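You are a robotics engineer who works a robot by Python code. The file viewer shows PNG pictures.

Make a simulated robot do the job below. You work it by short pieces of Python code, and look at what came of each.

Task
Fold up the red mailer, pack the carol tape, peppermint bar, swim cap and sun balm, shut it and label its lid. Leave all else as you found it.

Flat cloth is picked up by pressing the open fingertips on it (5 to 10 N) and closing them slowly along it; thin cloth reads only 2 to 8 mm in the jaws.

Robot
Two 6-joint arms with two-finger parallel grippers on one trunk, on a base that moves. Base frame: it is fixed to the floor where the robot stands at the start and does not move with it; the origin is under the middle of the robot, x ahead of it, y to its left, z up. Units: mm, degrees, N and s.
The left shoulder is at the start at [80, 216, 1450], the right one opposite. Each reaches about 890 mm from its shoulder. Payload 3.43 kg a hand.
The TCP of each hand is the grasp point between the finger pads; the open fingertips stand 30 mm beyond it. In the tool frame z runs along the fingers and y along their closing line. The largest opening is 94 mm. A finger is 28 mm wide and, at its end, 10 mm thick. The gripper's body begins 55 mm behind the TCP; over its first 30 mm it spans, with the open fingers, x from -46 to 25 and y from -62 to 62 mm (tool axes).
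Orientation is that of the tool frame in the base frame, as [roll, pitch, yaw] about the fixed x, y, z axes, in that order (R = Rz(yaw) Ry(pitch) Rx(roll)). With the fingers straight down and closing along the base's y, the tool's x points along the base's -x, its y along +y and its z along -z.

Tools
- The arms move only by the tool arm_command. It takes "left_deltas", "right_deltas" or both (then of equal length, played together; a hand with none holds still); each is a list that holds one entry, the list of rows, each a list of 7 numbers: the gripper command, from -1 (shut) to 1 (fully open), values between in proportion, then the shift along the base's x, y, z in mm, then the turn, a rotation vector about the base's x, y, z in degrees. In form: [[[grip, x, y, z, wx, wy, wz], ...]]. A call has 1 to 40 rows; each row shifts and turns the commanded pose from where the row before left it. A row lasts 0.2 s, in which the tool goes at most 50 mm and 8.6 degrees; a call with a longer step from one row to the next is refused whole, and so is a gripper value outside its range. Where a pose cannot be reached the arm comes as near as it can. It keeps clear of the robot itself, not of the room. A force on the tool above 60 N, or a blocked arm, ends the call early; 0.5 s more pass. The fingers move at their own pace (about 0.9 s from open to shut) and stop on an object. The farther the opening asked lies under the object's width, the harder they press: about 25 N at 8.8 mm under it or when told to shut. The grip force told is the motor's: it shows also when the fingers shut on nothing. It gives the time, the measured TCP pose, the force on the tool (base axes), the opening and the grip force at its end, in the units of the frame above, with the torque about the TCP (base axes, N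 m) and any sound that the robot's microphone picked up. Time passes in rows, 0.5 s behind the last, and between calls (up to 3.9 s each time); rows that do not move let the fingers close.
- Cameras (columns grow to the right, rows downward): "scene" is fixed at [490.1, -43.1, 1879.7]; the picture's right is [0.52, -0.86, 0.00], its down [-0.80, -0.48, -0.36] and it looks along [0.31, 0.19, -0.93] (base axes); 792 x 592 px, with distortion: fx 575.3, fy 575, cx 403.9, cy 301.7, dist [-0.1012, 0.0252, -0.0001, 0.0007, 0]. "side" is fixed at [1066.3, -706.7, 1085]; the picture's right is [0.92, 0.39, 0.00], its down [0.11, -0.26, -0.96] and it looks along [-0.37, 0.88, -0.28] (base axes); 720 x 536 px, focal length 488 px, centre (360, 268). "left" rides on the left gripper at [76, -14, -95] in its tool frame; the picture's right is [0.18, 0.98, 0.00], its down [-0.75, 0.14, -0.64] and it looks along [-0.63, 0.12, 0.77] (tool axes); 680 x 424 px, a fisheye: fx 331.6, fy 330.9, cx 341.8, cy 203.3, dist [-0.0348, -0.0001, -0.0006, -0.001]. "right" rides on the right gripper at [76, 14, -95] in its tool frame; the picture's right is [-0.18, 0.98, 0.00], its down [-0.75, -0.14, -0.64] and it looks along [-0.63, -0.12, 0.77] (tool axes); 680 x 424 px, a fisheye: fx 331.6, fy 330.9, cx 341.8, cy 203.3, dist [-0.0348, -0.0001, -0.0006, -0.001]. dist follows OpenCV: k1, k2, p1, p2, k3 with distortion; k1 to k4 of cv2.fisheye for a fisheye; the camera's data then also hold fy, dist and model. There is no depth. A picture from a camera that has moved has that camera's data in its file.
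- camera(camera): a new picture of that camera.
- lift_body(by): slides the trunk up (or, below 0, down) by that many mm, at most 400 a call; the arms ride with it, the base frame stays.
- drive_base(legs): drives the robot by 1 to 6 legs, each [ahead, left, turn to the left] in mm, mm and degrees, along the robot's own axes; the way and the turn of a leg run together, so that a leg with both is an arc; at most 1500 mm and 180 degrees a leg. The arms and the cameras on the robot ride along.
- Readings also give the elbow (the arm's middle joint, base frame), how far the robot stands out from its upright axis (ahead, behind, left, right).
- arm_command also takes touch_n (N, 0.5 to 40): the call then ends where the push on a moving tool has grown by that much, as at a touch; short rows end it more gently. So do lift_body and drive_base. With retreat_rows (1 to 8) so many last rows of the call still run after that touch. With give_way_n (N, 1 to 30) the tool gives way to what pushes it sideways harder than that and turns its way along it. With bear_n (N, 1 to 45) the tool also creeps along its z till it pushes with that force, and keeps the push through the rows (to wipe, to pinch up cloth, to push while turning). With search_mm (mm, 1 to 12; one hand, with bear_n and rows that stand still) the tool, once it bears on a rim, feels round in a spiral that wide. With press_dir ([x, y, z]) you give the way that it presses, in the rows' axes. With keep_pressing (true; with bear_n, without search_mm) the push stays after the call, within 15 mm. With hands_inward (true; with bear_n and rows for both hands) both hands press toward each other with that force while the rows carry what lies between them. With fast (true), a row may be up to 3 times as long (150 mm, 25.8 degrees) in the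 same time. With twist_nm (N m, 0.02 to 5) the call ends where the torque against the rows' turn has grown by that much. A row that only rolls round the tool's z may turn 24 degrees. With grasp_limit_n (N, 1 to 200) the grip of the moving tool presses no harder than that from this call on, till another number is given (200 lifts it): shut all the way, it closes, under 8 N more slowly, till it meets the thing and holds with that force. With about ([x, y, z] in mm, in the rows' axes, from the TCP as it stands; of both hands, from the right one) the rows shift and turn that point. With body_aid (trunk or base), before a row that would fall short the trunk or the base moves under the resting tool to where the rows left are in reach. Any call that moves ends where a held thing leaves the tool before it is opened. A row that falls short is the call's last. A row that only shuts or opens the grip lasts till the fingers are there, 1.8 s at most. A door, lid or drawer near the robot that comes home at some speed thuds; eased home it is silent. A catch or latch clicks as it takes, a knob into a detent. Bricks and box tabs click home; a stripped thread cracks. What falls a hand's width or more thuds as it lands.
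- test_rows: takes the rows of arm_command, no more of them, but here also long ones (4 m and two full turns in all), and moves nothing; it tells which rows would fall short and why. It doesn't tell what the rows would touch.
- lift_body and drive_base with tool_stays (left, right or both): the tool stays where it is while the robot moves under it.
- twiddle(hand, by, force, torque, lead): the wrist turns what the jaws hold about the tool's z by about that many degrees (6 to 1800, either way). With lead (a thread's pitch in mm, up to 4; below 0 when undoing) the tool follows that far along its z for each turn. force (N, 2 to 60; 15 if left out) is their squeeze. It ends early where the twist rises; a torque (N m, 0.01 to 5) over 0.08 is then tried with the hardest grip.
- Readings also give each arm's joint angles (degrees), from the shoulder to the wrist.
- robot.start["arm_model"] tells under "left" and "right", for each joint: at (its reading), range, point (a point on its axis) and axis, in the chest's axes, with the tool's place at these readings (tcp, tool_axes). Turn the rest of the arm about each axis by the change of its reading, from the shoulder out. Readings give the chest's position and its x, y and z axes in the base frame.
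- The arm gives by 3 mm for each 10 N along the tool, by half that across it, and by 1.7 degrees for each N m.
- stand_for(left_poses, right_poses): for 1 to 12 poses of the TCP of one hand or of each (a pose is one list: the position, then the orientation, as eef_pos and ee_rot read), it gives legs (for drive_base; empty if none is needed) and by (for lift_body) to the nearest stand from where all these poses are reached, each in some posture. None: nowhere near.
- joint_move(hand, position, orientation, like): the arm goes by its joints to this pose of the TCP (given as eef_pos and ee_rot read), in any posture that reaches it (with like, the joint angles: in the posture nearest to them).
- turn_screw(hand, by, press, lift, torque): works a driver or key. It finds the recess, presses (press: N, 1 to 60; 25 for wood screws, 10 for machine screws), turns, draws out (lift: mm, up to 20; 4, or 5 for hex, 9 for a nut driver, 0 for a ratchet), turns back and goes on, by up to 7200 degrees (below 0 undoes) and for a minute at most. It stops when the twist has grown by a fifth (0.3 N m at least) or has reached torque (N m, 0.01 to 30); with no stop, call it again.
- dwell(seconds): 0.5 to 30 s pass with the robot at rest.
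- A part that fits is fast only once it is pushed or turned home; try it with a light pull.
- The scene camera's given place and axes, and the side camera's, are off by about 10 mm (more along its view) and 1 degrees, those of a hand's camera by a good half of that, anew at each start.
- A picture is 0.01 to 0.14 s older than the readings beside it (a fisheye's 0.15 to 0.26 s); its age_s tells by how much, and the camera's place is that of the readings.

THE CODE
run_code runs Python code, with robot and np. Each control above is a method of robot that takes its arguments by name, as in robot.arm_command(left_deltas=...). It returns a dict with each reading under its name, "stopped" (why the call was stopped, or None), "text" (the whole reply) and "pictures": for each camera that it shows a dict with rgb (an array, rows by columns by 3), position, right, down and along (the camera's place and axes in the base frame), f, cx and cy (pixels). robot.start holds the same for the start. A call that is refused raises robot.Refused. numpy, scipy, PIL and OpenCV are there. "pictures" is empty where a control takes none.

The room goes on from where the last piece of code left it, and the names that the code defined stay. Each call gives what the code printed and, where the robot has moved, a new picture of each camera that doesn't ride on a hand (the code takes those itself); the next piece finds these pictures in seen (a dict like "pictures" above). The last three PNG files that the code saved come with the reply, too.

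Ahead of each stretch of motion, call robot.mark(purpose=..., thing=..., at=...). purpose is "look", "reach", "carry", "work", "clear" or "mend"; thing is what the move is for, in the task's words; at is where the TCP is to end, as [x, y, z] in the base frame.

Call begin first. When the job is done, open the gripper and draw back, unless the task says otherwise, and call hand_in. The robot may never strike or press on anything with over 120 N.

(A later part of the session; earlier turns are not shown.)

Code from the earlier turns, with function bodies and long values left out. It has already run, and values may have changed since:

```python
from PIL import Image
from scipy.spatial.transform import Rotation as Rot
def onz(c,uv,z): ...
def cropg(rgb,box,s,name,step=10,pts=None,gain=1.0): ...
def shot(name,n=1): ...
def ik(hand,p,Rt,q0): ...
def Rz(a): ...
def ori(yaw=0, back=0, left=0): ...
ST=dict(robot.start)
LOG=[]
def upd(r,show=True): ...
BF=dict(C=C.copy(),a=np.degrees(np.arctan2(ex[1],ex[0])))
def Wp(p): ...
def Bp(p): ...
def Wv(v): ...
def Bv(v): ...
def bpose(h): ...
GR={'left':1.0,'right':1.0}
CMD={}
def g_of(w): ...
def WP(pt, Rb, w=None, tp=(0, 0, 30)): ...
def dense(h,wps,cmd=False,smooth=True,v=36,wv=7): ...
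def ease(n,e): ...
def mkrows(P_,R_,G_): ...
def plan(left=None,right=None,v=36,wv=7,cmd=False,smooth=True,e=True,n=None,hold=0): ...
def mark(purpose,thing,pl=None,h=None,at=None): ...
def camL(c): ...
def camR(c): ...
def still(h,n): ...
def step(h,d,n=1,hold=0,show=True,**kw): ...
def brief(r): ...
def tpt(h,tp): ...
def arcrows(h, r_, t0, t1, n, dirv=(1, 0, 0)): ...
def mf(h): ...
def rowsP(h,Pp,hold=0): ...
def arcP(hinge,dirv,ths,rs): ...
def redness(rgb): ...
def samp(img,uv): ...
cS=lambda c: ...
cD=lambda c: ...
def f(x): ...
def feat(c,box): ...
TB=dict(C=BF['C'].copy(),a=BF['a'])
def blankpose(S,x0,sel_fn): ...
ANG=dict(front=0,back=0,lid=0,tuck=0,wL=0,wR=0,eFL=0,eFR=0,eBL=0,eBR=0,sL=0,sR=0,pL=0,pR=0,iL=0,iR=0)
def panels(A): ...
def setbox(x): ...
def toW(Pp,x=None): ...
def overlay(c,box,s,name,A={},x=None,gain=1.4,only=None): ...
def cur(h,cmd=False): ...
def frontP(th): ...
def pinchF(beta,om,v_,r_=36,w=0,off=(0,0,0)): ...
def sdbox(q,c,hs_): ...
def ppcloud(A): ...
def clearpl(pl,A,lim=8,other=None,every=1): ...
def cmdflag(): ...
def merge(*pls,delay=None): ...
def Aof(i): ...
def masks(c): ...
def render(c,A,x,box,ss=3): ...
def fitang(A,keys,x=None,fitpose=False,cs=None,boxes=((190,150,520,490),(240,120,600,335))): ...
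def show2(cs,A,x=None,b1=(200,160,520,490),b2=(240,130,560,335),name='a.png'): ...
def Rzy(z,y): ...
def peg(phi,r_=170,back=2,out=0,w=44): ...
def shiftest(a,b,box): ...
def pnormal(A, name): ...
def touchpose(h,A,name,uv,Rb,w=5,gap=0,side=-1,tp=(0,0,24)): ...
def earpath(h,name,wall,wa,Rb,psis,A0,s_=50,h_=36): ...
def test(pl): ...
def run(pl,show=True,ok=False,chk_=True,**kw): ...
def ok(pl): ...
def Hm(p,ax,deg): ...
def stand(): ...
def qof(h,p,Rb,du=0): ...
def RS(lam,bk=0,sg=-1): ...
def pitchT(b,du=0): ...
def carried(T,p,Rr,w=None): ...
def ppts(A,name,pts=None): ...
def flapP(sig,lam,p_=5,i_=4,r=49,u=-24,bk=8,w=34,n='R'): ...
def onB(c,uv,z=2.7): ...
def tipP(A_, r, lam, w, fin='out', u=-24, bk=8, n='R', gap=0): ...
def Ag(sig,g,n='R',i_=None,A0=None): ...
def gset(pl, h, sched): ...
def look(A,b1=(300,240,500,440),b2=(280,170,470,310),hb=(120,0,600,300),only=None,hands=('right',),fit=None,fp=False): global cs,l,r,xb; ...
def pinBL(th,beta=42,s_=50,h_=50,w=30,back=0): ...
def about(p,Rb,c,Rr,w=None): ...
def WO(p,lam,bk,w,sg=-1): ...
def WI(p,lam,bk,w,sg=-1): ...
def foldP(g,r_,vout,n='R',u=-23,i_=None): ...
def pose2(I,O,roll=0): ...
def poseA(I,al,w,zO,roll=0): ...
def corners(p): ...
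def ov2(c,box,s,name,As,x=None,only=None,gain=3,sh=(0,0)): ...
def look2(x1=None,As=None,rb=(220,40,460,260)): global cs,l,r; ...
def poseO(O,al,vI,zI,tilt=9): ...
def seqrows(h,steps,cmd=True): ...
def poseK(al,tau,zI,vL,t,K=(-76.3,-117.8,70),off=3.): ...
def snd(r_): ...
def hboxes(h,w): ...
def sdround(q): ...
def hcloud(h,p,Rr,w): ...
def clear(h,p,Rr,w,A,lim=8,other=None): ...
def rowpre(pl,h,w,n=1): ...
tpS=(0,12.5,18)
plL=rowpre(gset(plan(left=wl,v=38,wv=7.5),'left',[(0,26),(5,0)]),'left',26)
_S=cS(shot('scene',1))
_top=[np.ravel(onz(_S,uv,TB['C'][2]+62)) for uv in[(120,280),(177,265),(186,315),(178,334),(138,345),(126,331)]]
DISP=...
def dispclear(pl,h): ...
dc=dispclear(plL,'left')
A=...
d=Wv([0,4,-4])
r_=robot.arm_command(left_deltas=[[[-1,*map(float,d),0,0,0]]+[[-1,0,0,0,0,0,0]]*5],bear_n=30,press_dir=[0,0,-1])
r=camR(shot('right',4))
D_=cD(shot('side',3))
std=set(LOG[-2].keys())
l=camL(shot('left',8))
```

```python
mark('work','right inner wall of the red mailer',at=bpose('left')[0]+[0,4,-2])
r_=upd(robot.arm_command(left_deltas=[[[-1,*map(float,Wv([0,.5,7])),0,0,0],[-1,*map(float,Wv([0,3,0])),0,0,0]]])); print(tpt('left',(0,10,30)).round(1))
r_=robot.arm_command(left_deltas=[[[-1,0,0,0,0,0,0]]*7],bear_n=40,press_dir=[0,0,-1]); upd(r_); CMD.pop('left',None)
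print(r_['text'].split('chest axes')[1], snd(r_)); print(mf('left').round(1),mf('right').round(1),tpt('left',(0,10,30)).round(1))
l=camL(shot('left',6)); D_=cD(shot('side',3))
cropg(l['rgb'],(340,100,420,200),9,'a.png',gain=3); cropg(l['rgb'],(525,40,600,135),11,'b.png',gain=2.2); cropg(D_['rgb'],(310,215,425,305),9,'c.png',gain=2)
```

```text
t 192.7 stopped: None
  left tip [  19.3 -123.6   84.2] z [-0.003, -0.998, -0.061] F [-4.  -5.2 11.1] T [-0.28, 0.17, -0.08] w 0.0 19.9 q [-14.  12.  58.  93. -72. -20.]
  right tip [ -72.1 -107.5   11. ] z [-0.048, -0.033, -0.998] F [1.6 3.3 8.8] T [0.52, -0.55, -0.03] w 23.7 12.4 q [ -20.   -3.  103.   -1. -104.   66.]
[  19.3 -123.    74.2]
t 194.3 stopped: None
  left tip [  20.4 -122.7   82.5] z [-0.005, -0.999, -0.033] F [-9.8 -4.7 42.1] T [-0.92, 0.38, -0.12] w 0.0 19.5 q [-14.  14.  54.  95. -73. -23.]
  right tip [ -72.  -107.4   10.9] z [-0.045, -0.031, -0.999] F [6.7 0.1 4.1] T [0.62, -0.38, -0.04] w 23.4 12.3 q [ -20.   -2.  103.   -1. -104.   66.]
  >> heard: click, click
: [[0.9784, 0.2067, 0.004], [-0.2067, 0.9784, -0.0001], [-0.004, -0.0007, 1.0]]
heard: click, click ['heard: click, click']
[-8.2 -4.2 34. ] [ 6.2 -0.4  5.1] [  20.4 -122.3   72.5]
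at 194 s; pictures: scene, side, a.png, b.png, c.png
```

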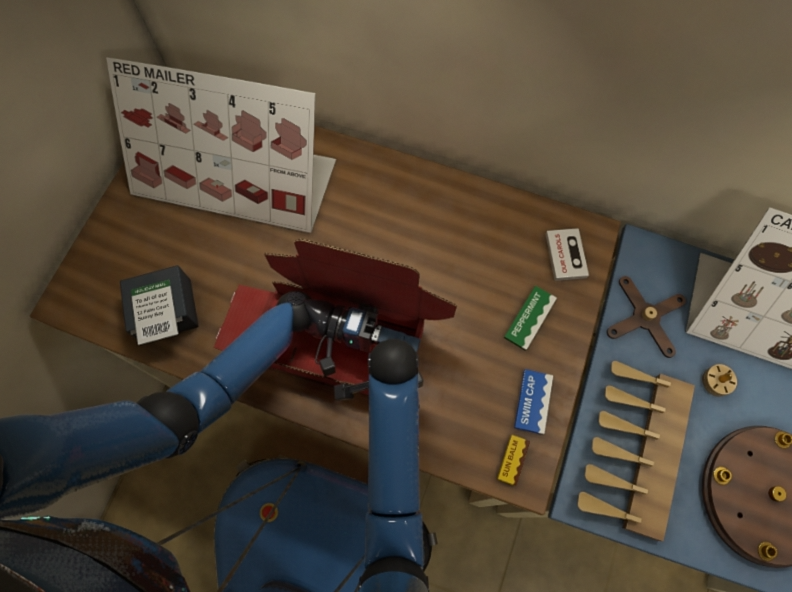

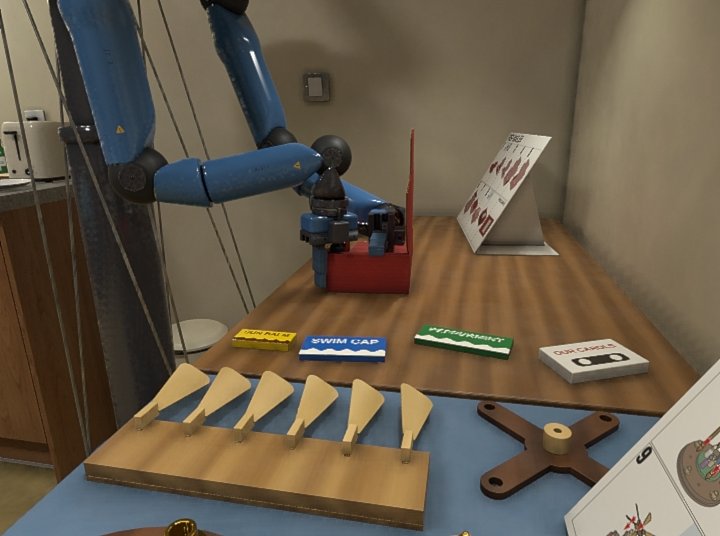

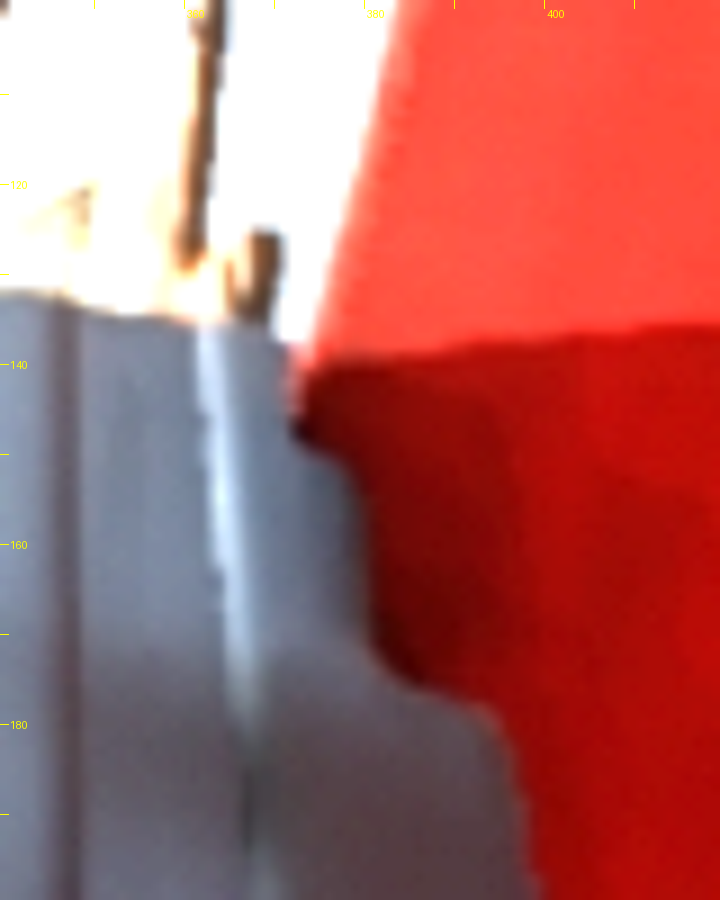

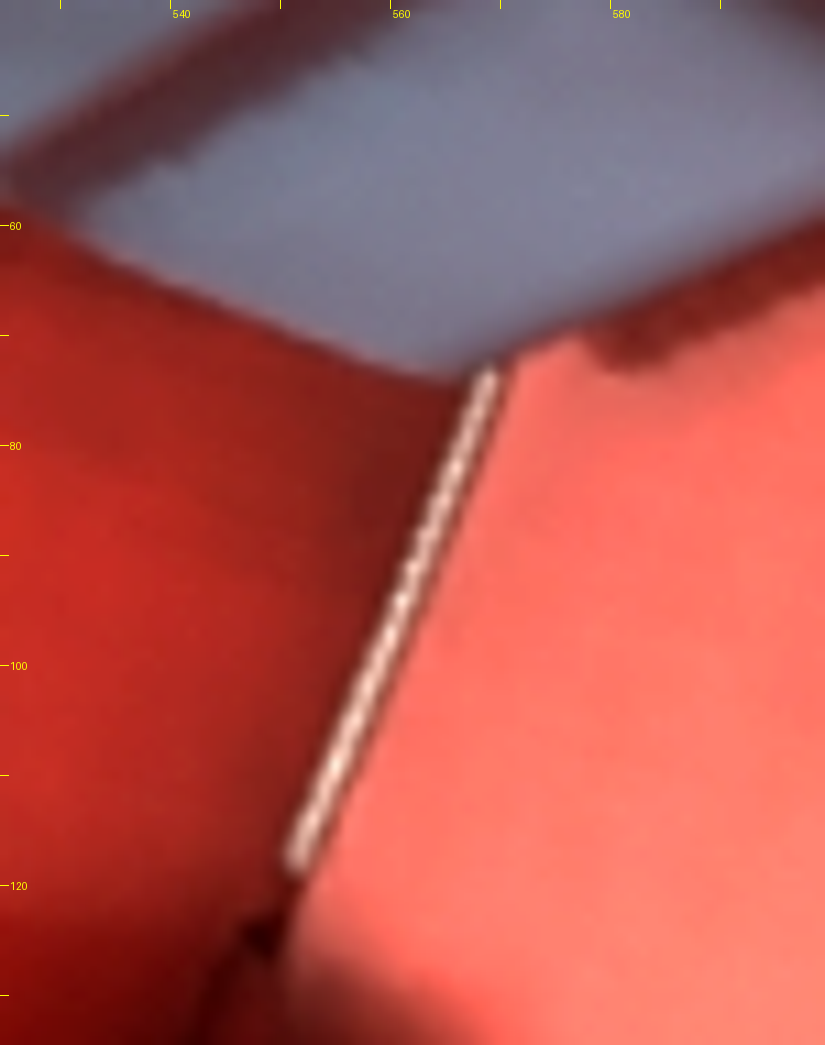

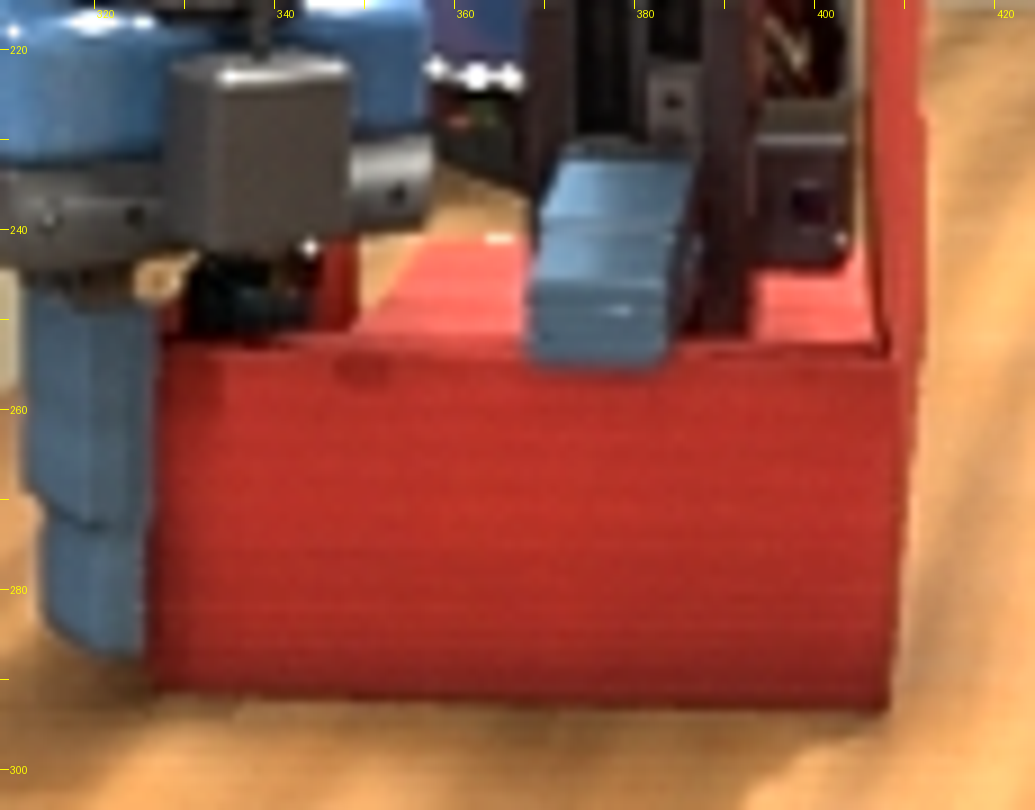

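```python
import inspect
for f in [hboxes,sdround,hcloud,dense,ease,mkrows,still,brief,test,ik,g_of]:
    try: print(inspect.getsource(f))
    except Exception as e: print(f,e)
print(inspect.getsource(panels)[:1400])
print(A); print(ST['text'])
c1=shot('scene',2); c2=shot('side',2)
Image.fromarray(np.clip(c1['rgb']*1.4,0,255).astype(np.uint8)).resize((1584,1184),Image.BICUBIC).save('a.png')
Image.fromarray(np.clip(c2['rgb']*1.4,0,255).astype(np.uint8)).resize((1440,1072),Image.BICUBIC).save('b.png')
```

```text
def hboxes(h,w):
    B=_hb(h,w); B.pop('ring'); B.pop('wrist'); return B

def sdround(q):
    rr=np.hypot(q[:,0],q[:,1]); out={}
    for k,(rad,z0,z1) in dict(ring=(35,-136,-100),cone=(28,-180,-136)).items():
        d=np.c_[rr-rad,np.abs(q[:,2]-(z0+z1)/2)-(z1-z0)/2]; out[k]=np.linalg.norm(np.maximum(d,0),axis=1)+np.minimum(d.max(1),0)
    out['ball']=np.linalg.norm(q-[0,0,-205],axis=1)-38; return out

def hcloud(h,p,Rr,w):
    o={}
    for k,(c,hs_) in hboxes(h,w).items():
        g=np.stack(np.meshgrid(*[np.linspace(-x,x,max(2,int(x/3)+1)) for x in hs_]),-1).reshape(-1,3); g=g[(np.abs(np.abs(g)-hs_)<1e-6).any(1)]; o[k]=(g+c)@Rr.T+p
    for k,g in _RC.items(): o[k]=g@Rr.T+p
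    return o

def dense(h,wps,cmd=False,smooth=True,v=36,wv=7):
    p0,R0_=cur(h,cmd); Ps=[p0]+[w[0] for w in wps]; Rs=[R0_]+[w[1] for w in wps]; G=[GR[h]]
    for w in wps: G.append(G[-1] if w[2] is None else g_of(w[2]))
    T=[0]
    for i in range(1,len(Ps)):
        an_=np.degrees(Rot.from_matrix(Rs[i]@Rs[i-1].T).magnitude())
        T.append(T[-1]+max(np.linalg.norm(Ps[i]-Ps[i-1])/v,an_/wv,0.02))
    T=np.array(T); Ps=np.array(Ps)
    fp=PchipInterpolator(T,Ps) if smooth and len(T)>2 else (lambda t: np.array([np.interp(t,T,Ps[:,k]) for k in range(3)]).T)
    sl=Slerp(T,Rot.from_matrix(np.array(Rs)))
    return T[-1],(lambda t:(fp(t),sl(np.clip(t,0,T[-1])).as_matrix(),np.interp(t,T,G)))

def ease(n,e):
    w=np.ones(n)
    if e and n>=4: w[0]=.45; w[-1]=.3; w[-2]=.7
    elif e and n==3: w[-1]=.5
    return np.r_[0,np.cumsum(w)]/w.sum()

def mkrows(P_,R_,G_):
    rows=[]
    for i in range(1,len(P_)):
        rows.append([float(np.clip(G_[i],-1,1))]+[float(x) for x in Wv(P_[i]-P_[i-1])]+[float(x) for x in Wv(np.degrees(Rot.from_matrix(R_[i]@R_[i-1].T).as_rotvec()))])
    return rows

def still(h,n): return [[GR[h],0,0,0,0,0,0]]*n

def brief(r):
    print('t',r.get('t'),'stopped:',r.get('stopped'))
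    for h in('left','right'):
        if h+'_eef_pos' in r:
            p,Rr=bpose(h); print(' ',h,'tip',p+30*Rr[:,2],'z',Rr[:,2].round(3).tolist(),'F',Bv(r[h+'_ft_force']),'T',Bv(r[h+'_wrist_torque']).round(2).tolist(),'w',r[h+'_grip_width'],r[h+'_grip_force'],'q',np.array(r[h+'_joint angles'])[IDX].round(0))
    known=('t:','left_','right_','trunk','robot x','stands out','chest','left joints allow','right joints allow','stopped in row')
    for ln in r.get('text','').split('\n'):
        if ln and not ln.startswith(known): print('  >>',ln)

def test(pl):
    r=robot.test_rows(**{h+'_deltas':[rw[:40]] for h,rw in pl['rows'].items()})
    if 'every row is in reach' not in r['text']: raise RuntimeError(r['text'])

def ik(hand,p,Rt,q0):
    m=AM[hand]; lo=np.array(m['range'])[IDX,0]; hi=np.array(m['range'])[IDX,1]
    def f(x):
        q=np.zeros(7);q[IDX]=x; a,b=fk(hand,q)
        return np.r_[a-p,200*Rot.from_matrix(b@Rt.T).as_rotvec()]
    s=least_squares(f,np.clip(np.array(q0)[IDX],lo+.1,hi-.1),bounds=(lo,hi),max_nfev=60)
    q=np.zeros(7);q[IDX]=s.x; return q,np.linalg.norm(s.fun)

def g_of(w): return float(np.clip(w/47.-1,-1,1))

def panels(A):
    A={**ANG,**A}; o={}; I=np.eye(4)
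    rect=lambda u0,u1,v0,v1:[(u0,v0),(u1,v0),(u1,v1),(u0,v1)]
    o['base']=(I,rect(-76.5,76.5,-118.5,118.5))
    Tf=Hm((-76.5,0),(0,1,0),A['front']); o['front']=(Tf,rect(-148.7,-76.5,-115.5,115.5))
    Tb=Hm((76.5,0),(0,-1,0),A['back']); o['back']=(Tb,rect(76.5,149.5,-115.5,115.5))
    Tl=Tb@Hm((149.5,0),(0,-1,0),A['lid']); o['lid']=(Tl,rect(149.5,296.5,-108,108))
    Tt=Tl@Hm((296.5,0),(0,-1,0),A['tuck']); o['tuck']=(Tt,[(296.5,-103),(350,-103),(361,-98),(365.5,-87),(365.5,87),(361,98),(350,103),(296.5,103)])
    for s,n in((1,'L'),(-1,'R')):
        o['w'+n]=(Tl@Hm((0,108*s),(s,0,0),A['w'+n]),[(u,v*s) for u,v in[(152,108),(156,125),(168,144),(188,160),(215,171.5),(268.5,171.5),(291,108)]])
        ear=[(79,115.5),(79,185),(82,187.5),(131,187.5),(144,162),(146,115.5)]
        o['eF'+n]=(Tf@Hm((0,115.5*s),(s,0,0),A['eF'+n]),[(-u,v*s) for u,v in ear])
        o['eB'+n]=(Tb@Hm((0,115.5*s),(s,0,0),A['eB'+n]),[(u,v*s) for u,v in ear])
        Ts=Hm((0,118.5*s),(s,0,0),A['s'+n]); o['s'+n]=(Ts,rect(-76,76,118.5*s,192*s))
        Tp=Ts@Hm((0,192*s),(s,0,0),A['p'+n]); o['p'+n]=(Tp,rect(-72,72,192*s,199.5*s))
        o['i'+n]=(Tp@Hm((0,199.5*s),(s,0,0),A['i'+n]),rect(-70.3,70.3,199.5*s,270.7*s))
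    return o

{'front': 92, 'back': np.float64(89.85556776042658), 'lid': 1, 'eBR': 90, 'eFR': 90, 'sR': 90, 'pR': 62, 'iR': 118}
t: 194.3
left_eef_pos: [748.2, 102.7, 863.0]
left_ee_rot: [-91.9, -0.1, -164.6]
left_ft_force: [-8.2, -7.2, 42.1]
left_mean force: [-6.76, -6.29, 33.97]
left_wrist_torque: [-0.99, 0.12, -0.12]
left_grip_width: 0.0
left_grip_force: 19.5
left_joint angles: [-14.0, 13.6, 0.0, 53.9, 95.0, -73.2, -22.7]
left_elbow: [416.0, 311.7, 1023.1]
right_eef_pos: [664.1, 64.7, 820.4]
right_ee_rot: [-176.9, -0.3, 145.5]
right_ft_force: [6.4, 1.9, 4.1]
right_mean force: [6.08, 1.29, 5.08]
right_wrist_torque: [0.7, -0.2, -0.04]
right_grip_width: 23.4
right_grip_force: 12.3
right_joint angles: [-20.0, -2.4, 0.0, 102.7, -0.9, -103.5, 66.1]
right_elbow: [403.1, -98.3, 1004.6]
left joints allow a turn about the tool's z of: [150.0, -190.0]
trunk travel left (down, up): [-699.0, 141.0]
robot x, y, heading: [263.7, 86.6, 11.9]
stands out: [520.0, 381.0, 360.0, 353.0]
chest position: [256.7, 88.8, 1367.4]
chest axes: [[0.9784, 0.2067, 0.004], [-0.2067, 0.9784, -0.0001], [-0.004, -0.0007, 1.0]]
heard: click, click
at 194 s; pictures: a.png, b.png
```

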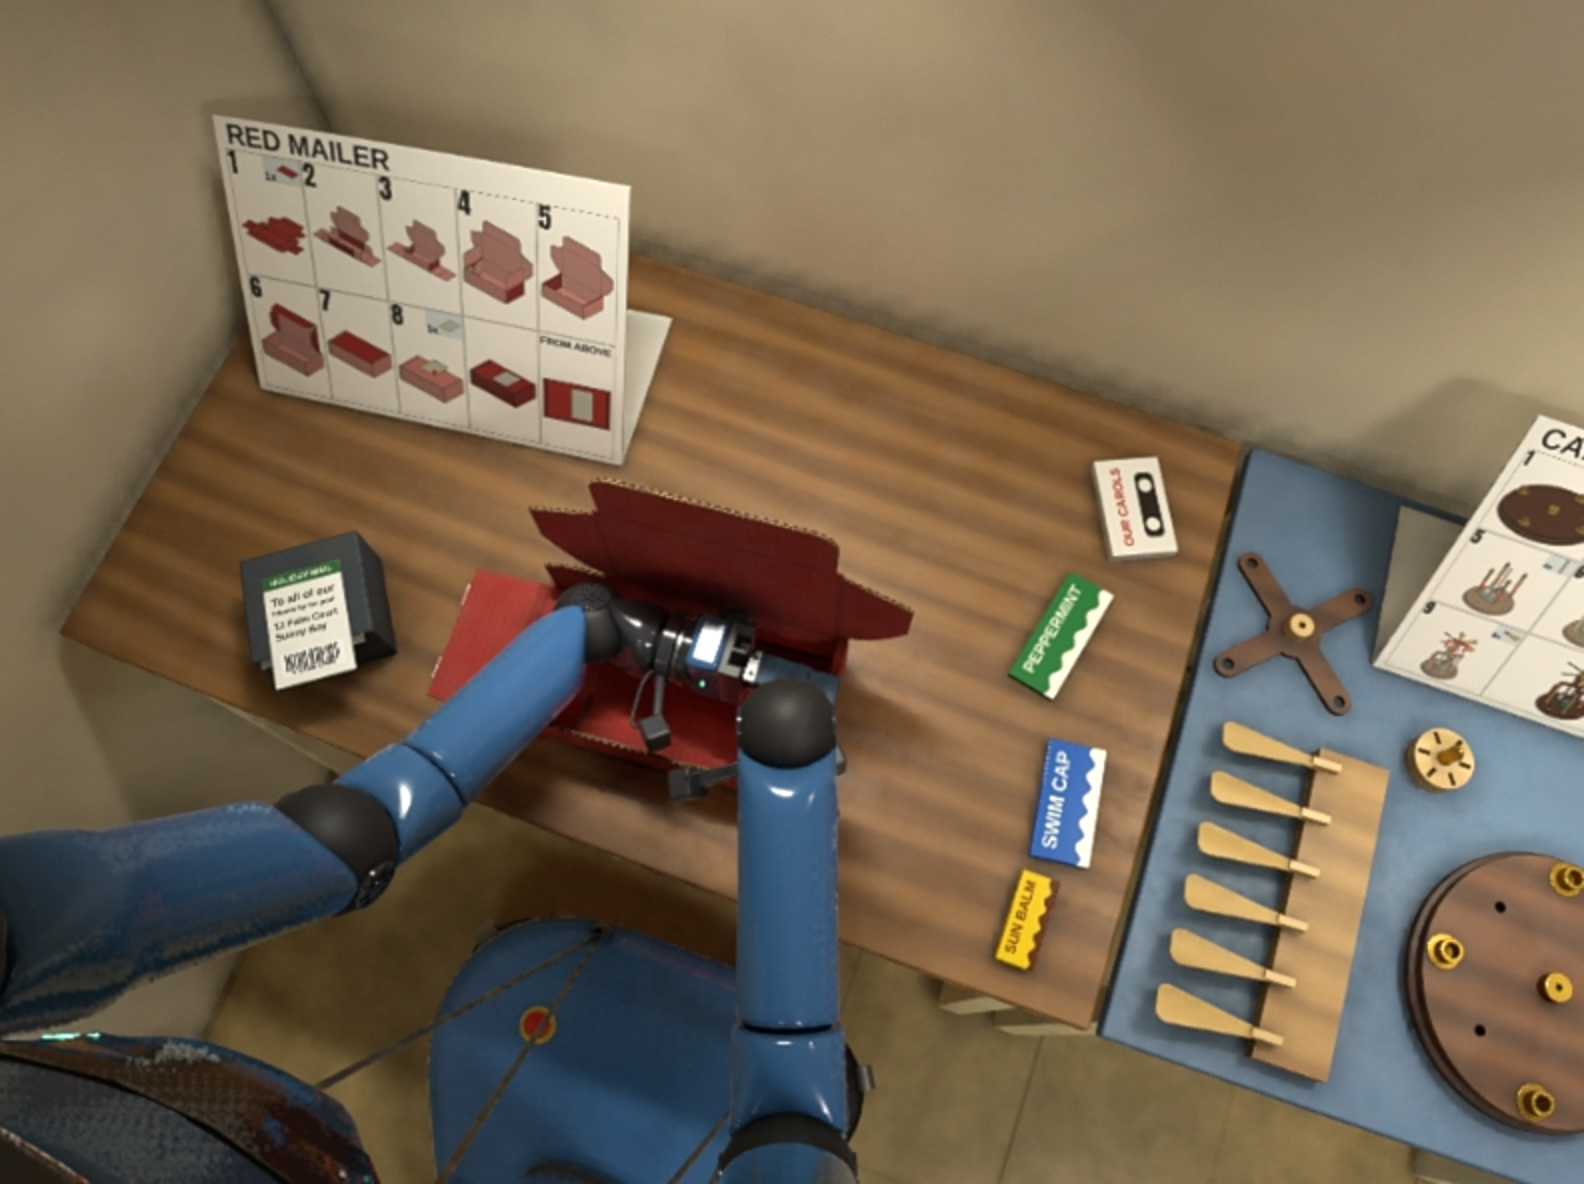

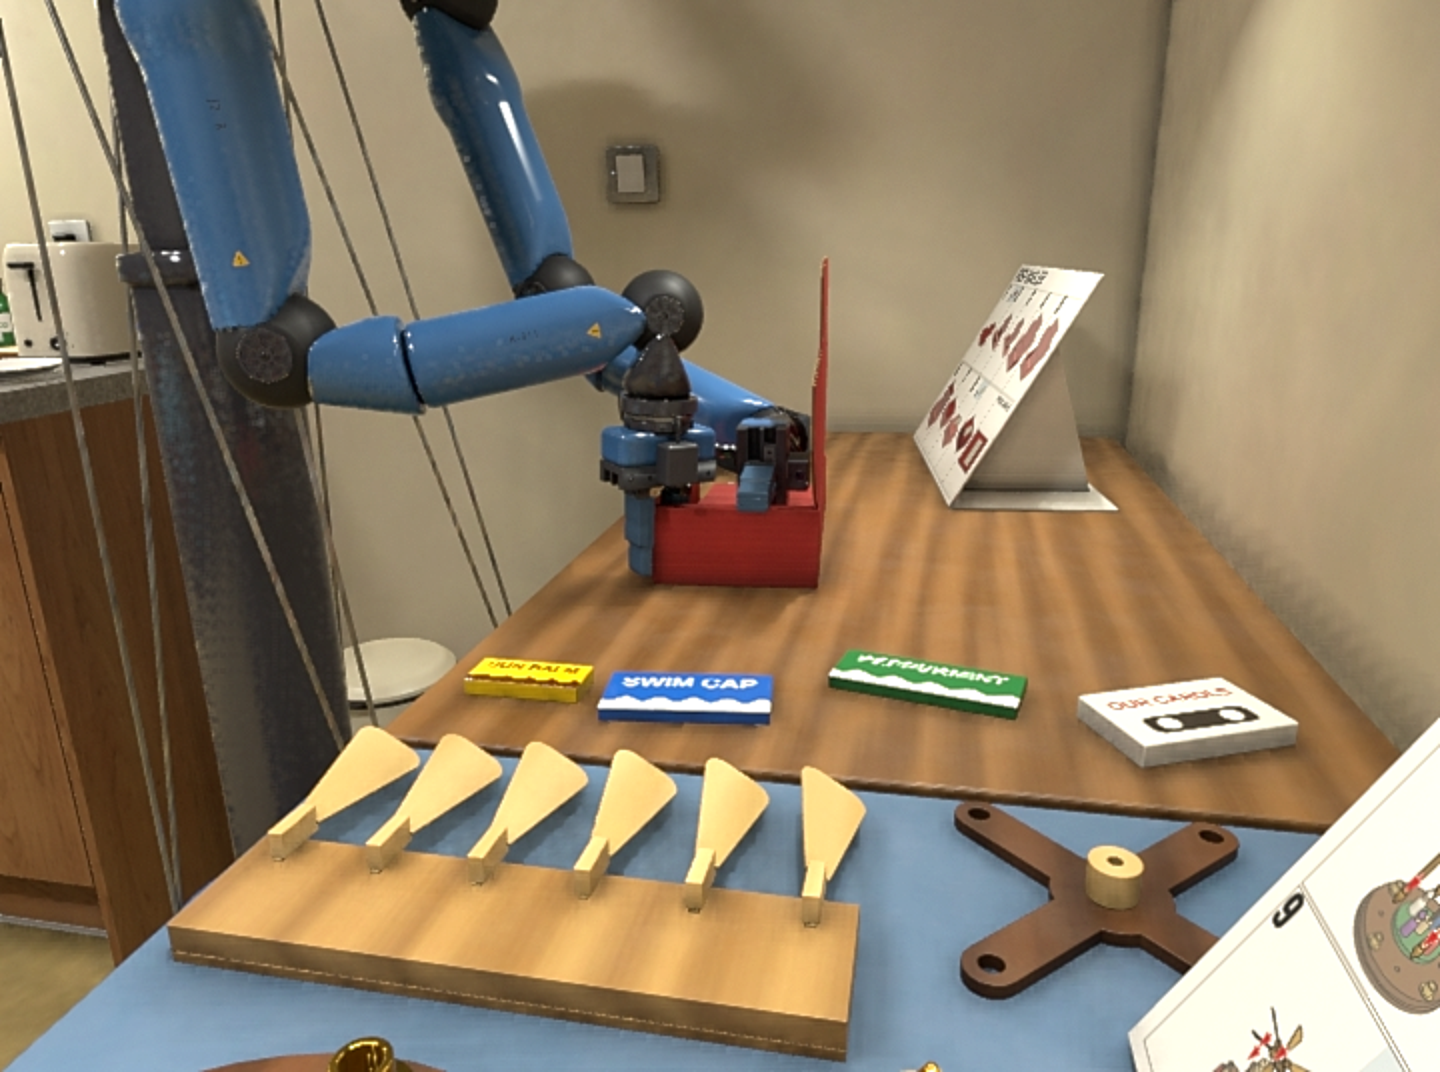

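```python
print(ANG)
Q=np.array([Bp(x) for x in DISP]); print(Q.min(0),Q.max(0),len(Q))
print(bpose('left'),cur('left'),bpose('right'),cur('right',True),GR,stand())
cropg(c2['rgb'],(285,180,425,300),8,'a.png',gain=1.8)
cropg(c1['rgb'],(260,260,450,410),6,'b.png',gain=1.8)
```

```text
{'front': 0, 'back': 0, 'lid': 0, 'tuck': 0, 'wL': 0, 'wR': 0, 'eFL': 0, 'eFR': 0, 'eBL': 0, 'eBR': 0, 'sL': 0, 'sR': 0, 'pL': 0, 'pR': 0, 'iL': 0, 'iR': 0}
[-118.6  321.3    2. ] [ 55.1 480.4  62. ] 768
(array([ 20.6, -92.7,  83.5]), array([[-1., -0., -0.],
       [ 0.,  0., -1.],
       [ 0., -1., -0.]])) (array([ 22.1, -91.5,  77.2]), array([[-1., -0., -0.],
       [ 0.,  0., -1.],
       [ 0., -1., -0.]])) (array([ -70.7, -106.5,   40.9]), array([[-0.6,  0.8, -0. ],
       [ 0.8,  0.6, -0. ],
       [ 0. , -0.1, -1. ]])) (array([ -73.2, -108.7,   36.4]), array([[-0.6,  0.8, -0.1],
       [ 0.8,  0.6, -0.1],
       [ 0. , -0.1, -1. ]])) {'left': -1.0, 'right': -0.5957446808510638} (np.float64(-456.3724813646847), np.float64(26.79643714724663), np.float64(1367.7607034557282))
at 194 s; pictures: a.png, b.png
```

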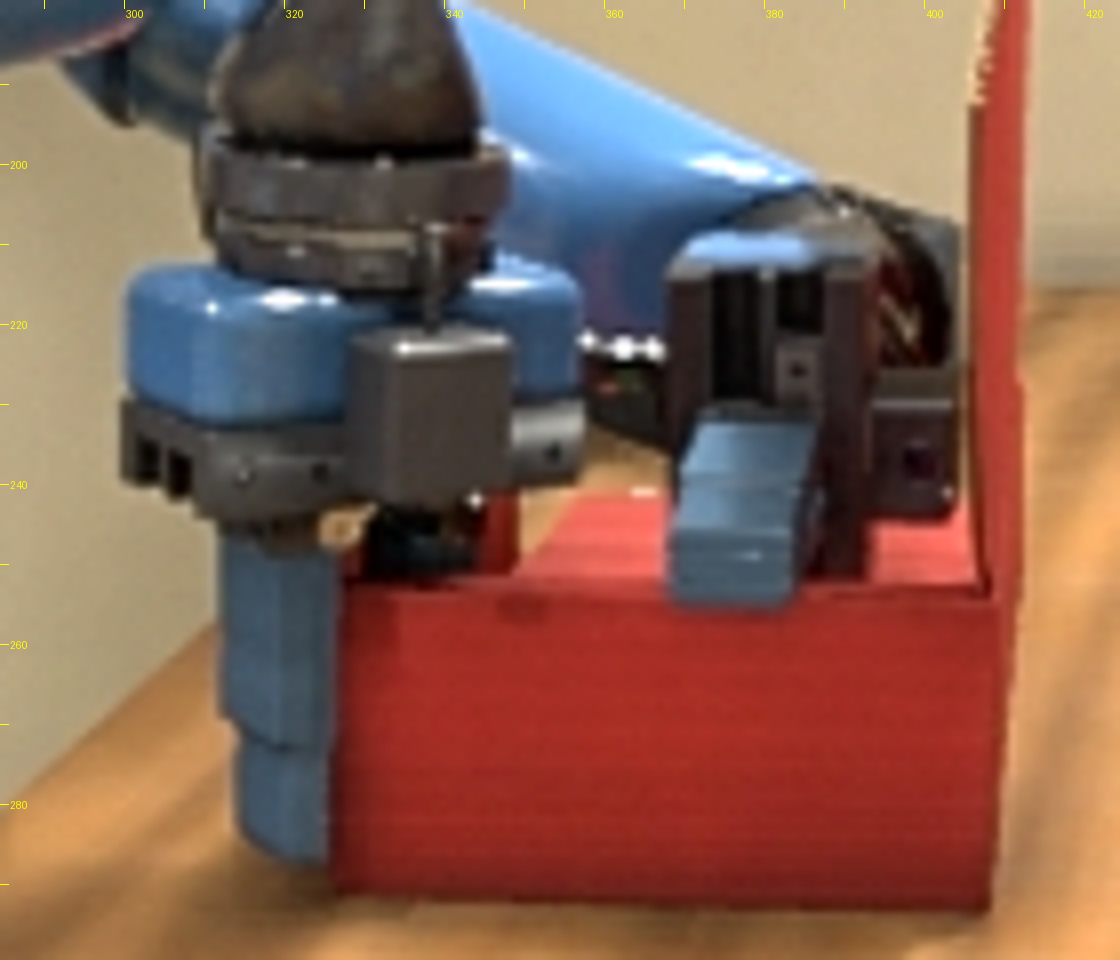

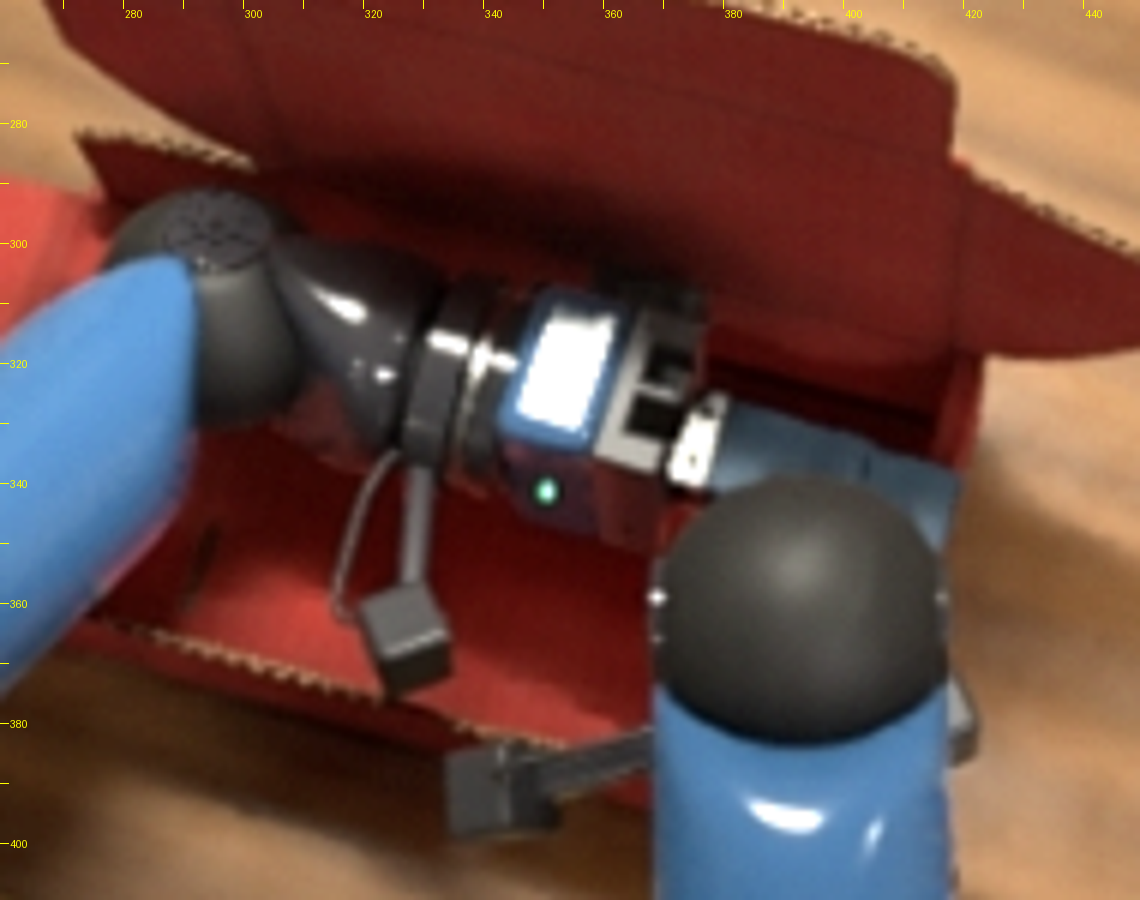

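```python
A={'front':92,'back':90,'lid':1,'eBR':90,'eFR':90,'sR':90,'pR':88,'iR':92}
pm,Rm=bpose('left'); CMD['left']=(Wp(pm+(1.5,1,-13.5)),Rz(BF['a'])@ori(0,0,85))
Re=ori(0,0,55)
eb=earpath('left','eBL','back',90,Re,[(0,0,12),(0,2,0),(20,2,0),(45,2,0),(70,2,0),(100,2,0)],A)
for p,A_ in eb: print((p[0]+30*p[1][:,2]).round(0),clear('left',p[0],p[1],5,A_,10))
ef=earpath('left','eFL','front',92,Re,[(0,0,12),(0,0,0),(20,0,0),(45,0,0),(70,0,0),(100,0,0)],{**A,'eBL':50})
for p,A_ in ef: print((p[0]+30*p[1][:,2]).round(0),clear('left',p[0],p[1],5,A_,10))
pl=plan(left=[WP((18,-112,104),ori(0,0,83)),WP((12,10,112),ori(0,0,72)),WP((14,150,92),ori(0,0,58)),WP((48,208,62),Re),WP((100,203,48),Re),eb[0][0]],cmd=True,v=42)
print(len(pl['rows']['left']),ok(pl)); clearpl(pl,A,12); print(dispclear(pl,'left'))
```

```text
[105. 161.  37.] []
[ 92. 161.  37.] [(0, 'tip+', 'eBL')]
[ 76. 164.  37.] [(0, 'tip-', 'eBL')]
[ 53. 159.  36.] [(0, 'tip-', 'eBL')]
[ 34. 143.  35.] [(0, 'tip-', 'eBL')]
[ 23. 117.  35.] [(0, 'tip-', 'eBL')]
[-104.  161.   38.] []
[-92. 161.  37.] [(0, 'tip+', 'eFL')]
[-76. 164.  37.] [(0, 'tip-', 'eFL')]
[-54. 160.  36.] [(0, 'tip-', 'eFL')]
[-34. 144.  35.] [(0, 'tip-', 'eFL')]
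[-23. 118.  35.] [(0, 'tip-', 'eFL')]
13 True
left 0 [  22. -122.   67.] [(-6, 'tip-', 'iR'), (-5, 'tip+', 'eBR'), (-4, 'tip-', 'pR'), (-4, 'tip-', 'sR'), (3, 'cam', 'front')]
left 1 [  20. -118.   89.] [(-2, 'tip+', 'pR'), (0, 'tip+', 'iR'), (1, 'tip+', 'sR'), (5, 'tip+', 'eBR'), (10, 'conn', 'lid')]
left 11 [101. 202.  47.] [(10, 'tip-', 'eBL')]
left 12 [104. 177.  40.] [(11, 'tip+', 'eBL')]
left 13 [105. 161.  37.] [(12, 'fing-', 'eBL')]
[181. 182. 176. 152. 128. 117. 113.  89.  67.  42.  37.  52.  72.  84.]
at 194 s; pictures: scene, side
```

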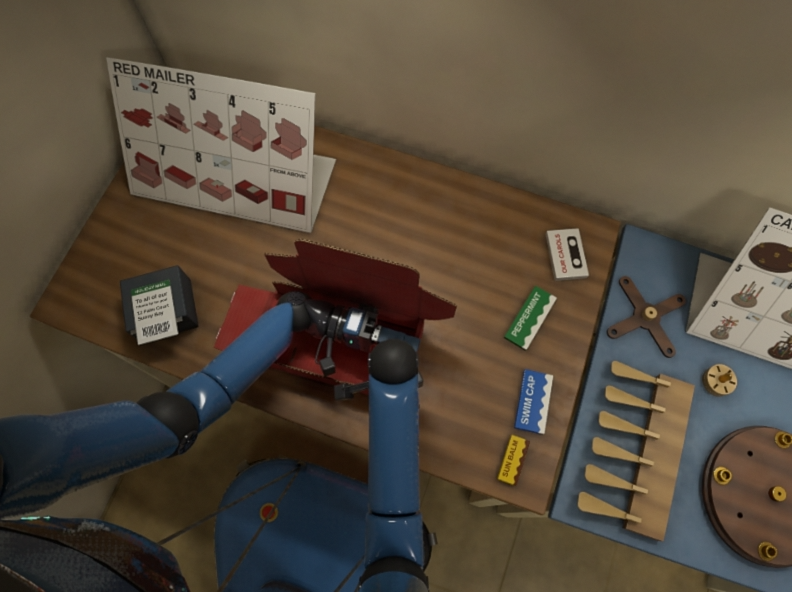

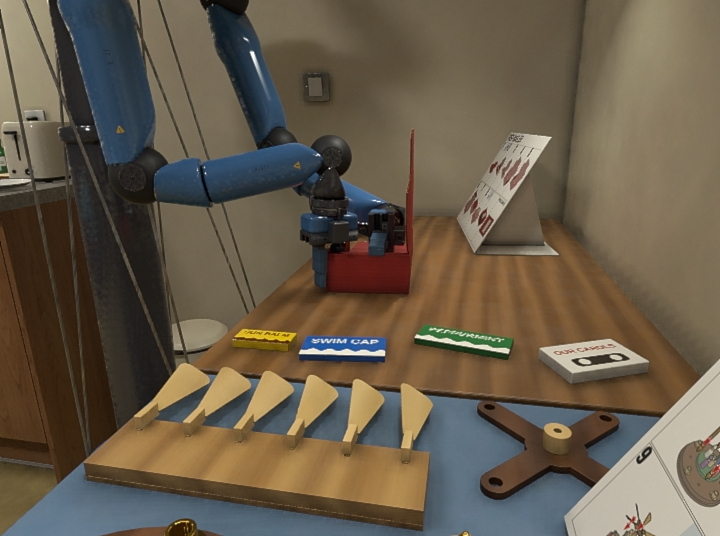

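```python
pl=plan(left=[WP((19,-118,104),ori(0,0,83)),WP((12,10,114),ori(0,0,72)),WP((14,155,94),ori(0,0,58)),WP((48,214,64),Re),WP((104,208,48),Re),eb[0][0]],cmd=True,v=40)
mark('reach','red mailer: back-left ear',pl); r_=run(pl); print(snd(r_)); CMD.pop('left',None)
print(Rot.from_matrix(bpose('left')[1]@Re.T).as_rotvec(degrees=True))
A=look(A,fit=['front','back','lid'],fp=True,hands=('left','right'),hb=(0,0,680,424))
```

```text
t 197.9 stopped: None
  left tip [104.4 162.3  35.9] z [-0.001, -0.825, -0.565] F [-0.5 -0.3  0.7] T [-0.02, -0.02, -0.01] w 0.0 19.4 q [ 18.  23.  56.  53. -96. -18.]
  right tip [ -71.6 -107.5   10.8] z [-0.046, -0.029, -0.999] F [0.8 0.4 9.2] T [0.66, -0.53, -0.05] w 23.4 12.2 q [ -20.   -3.  103.   -1. -104.   66.]
[]
[-0.6  0.  -0.1]
{'front': 92.8, 'back': 92.9, 'lid': -2.6} [-14.0, 15.4, 4.7]
at 198 s; pictures: scene, side, a.png, b.png, c.png
```

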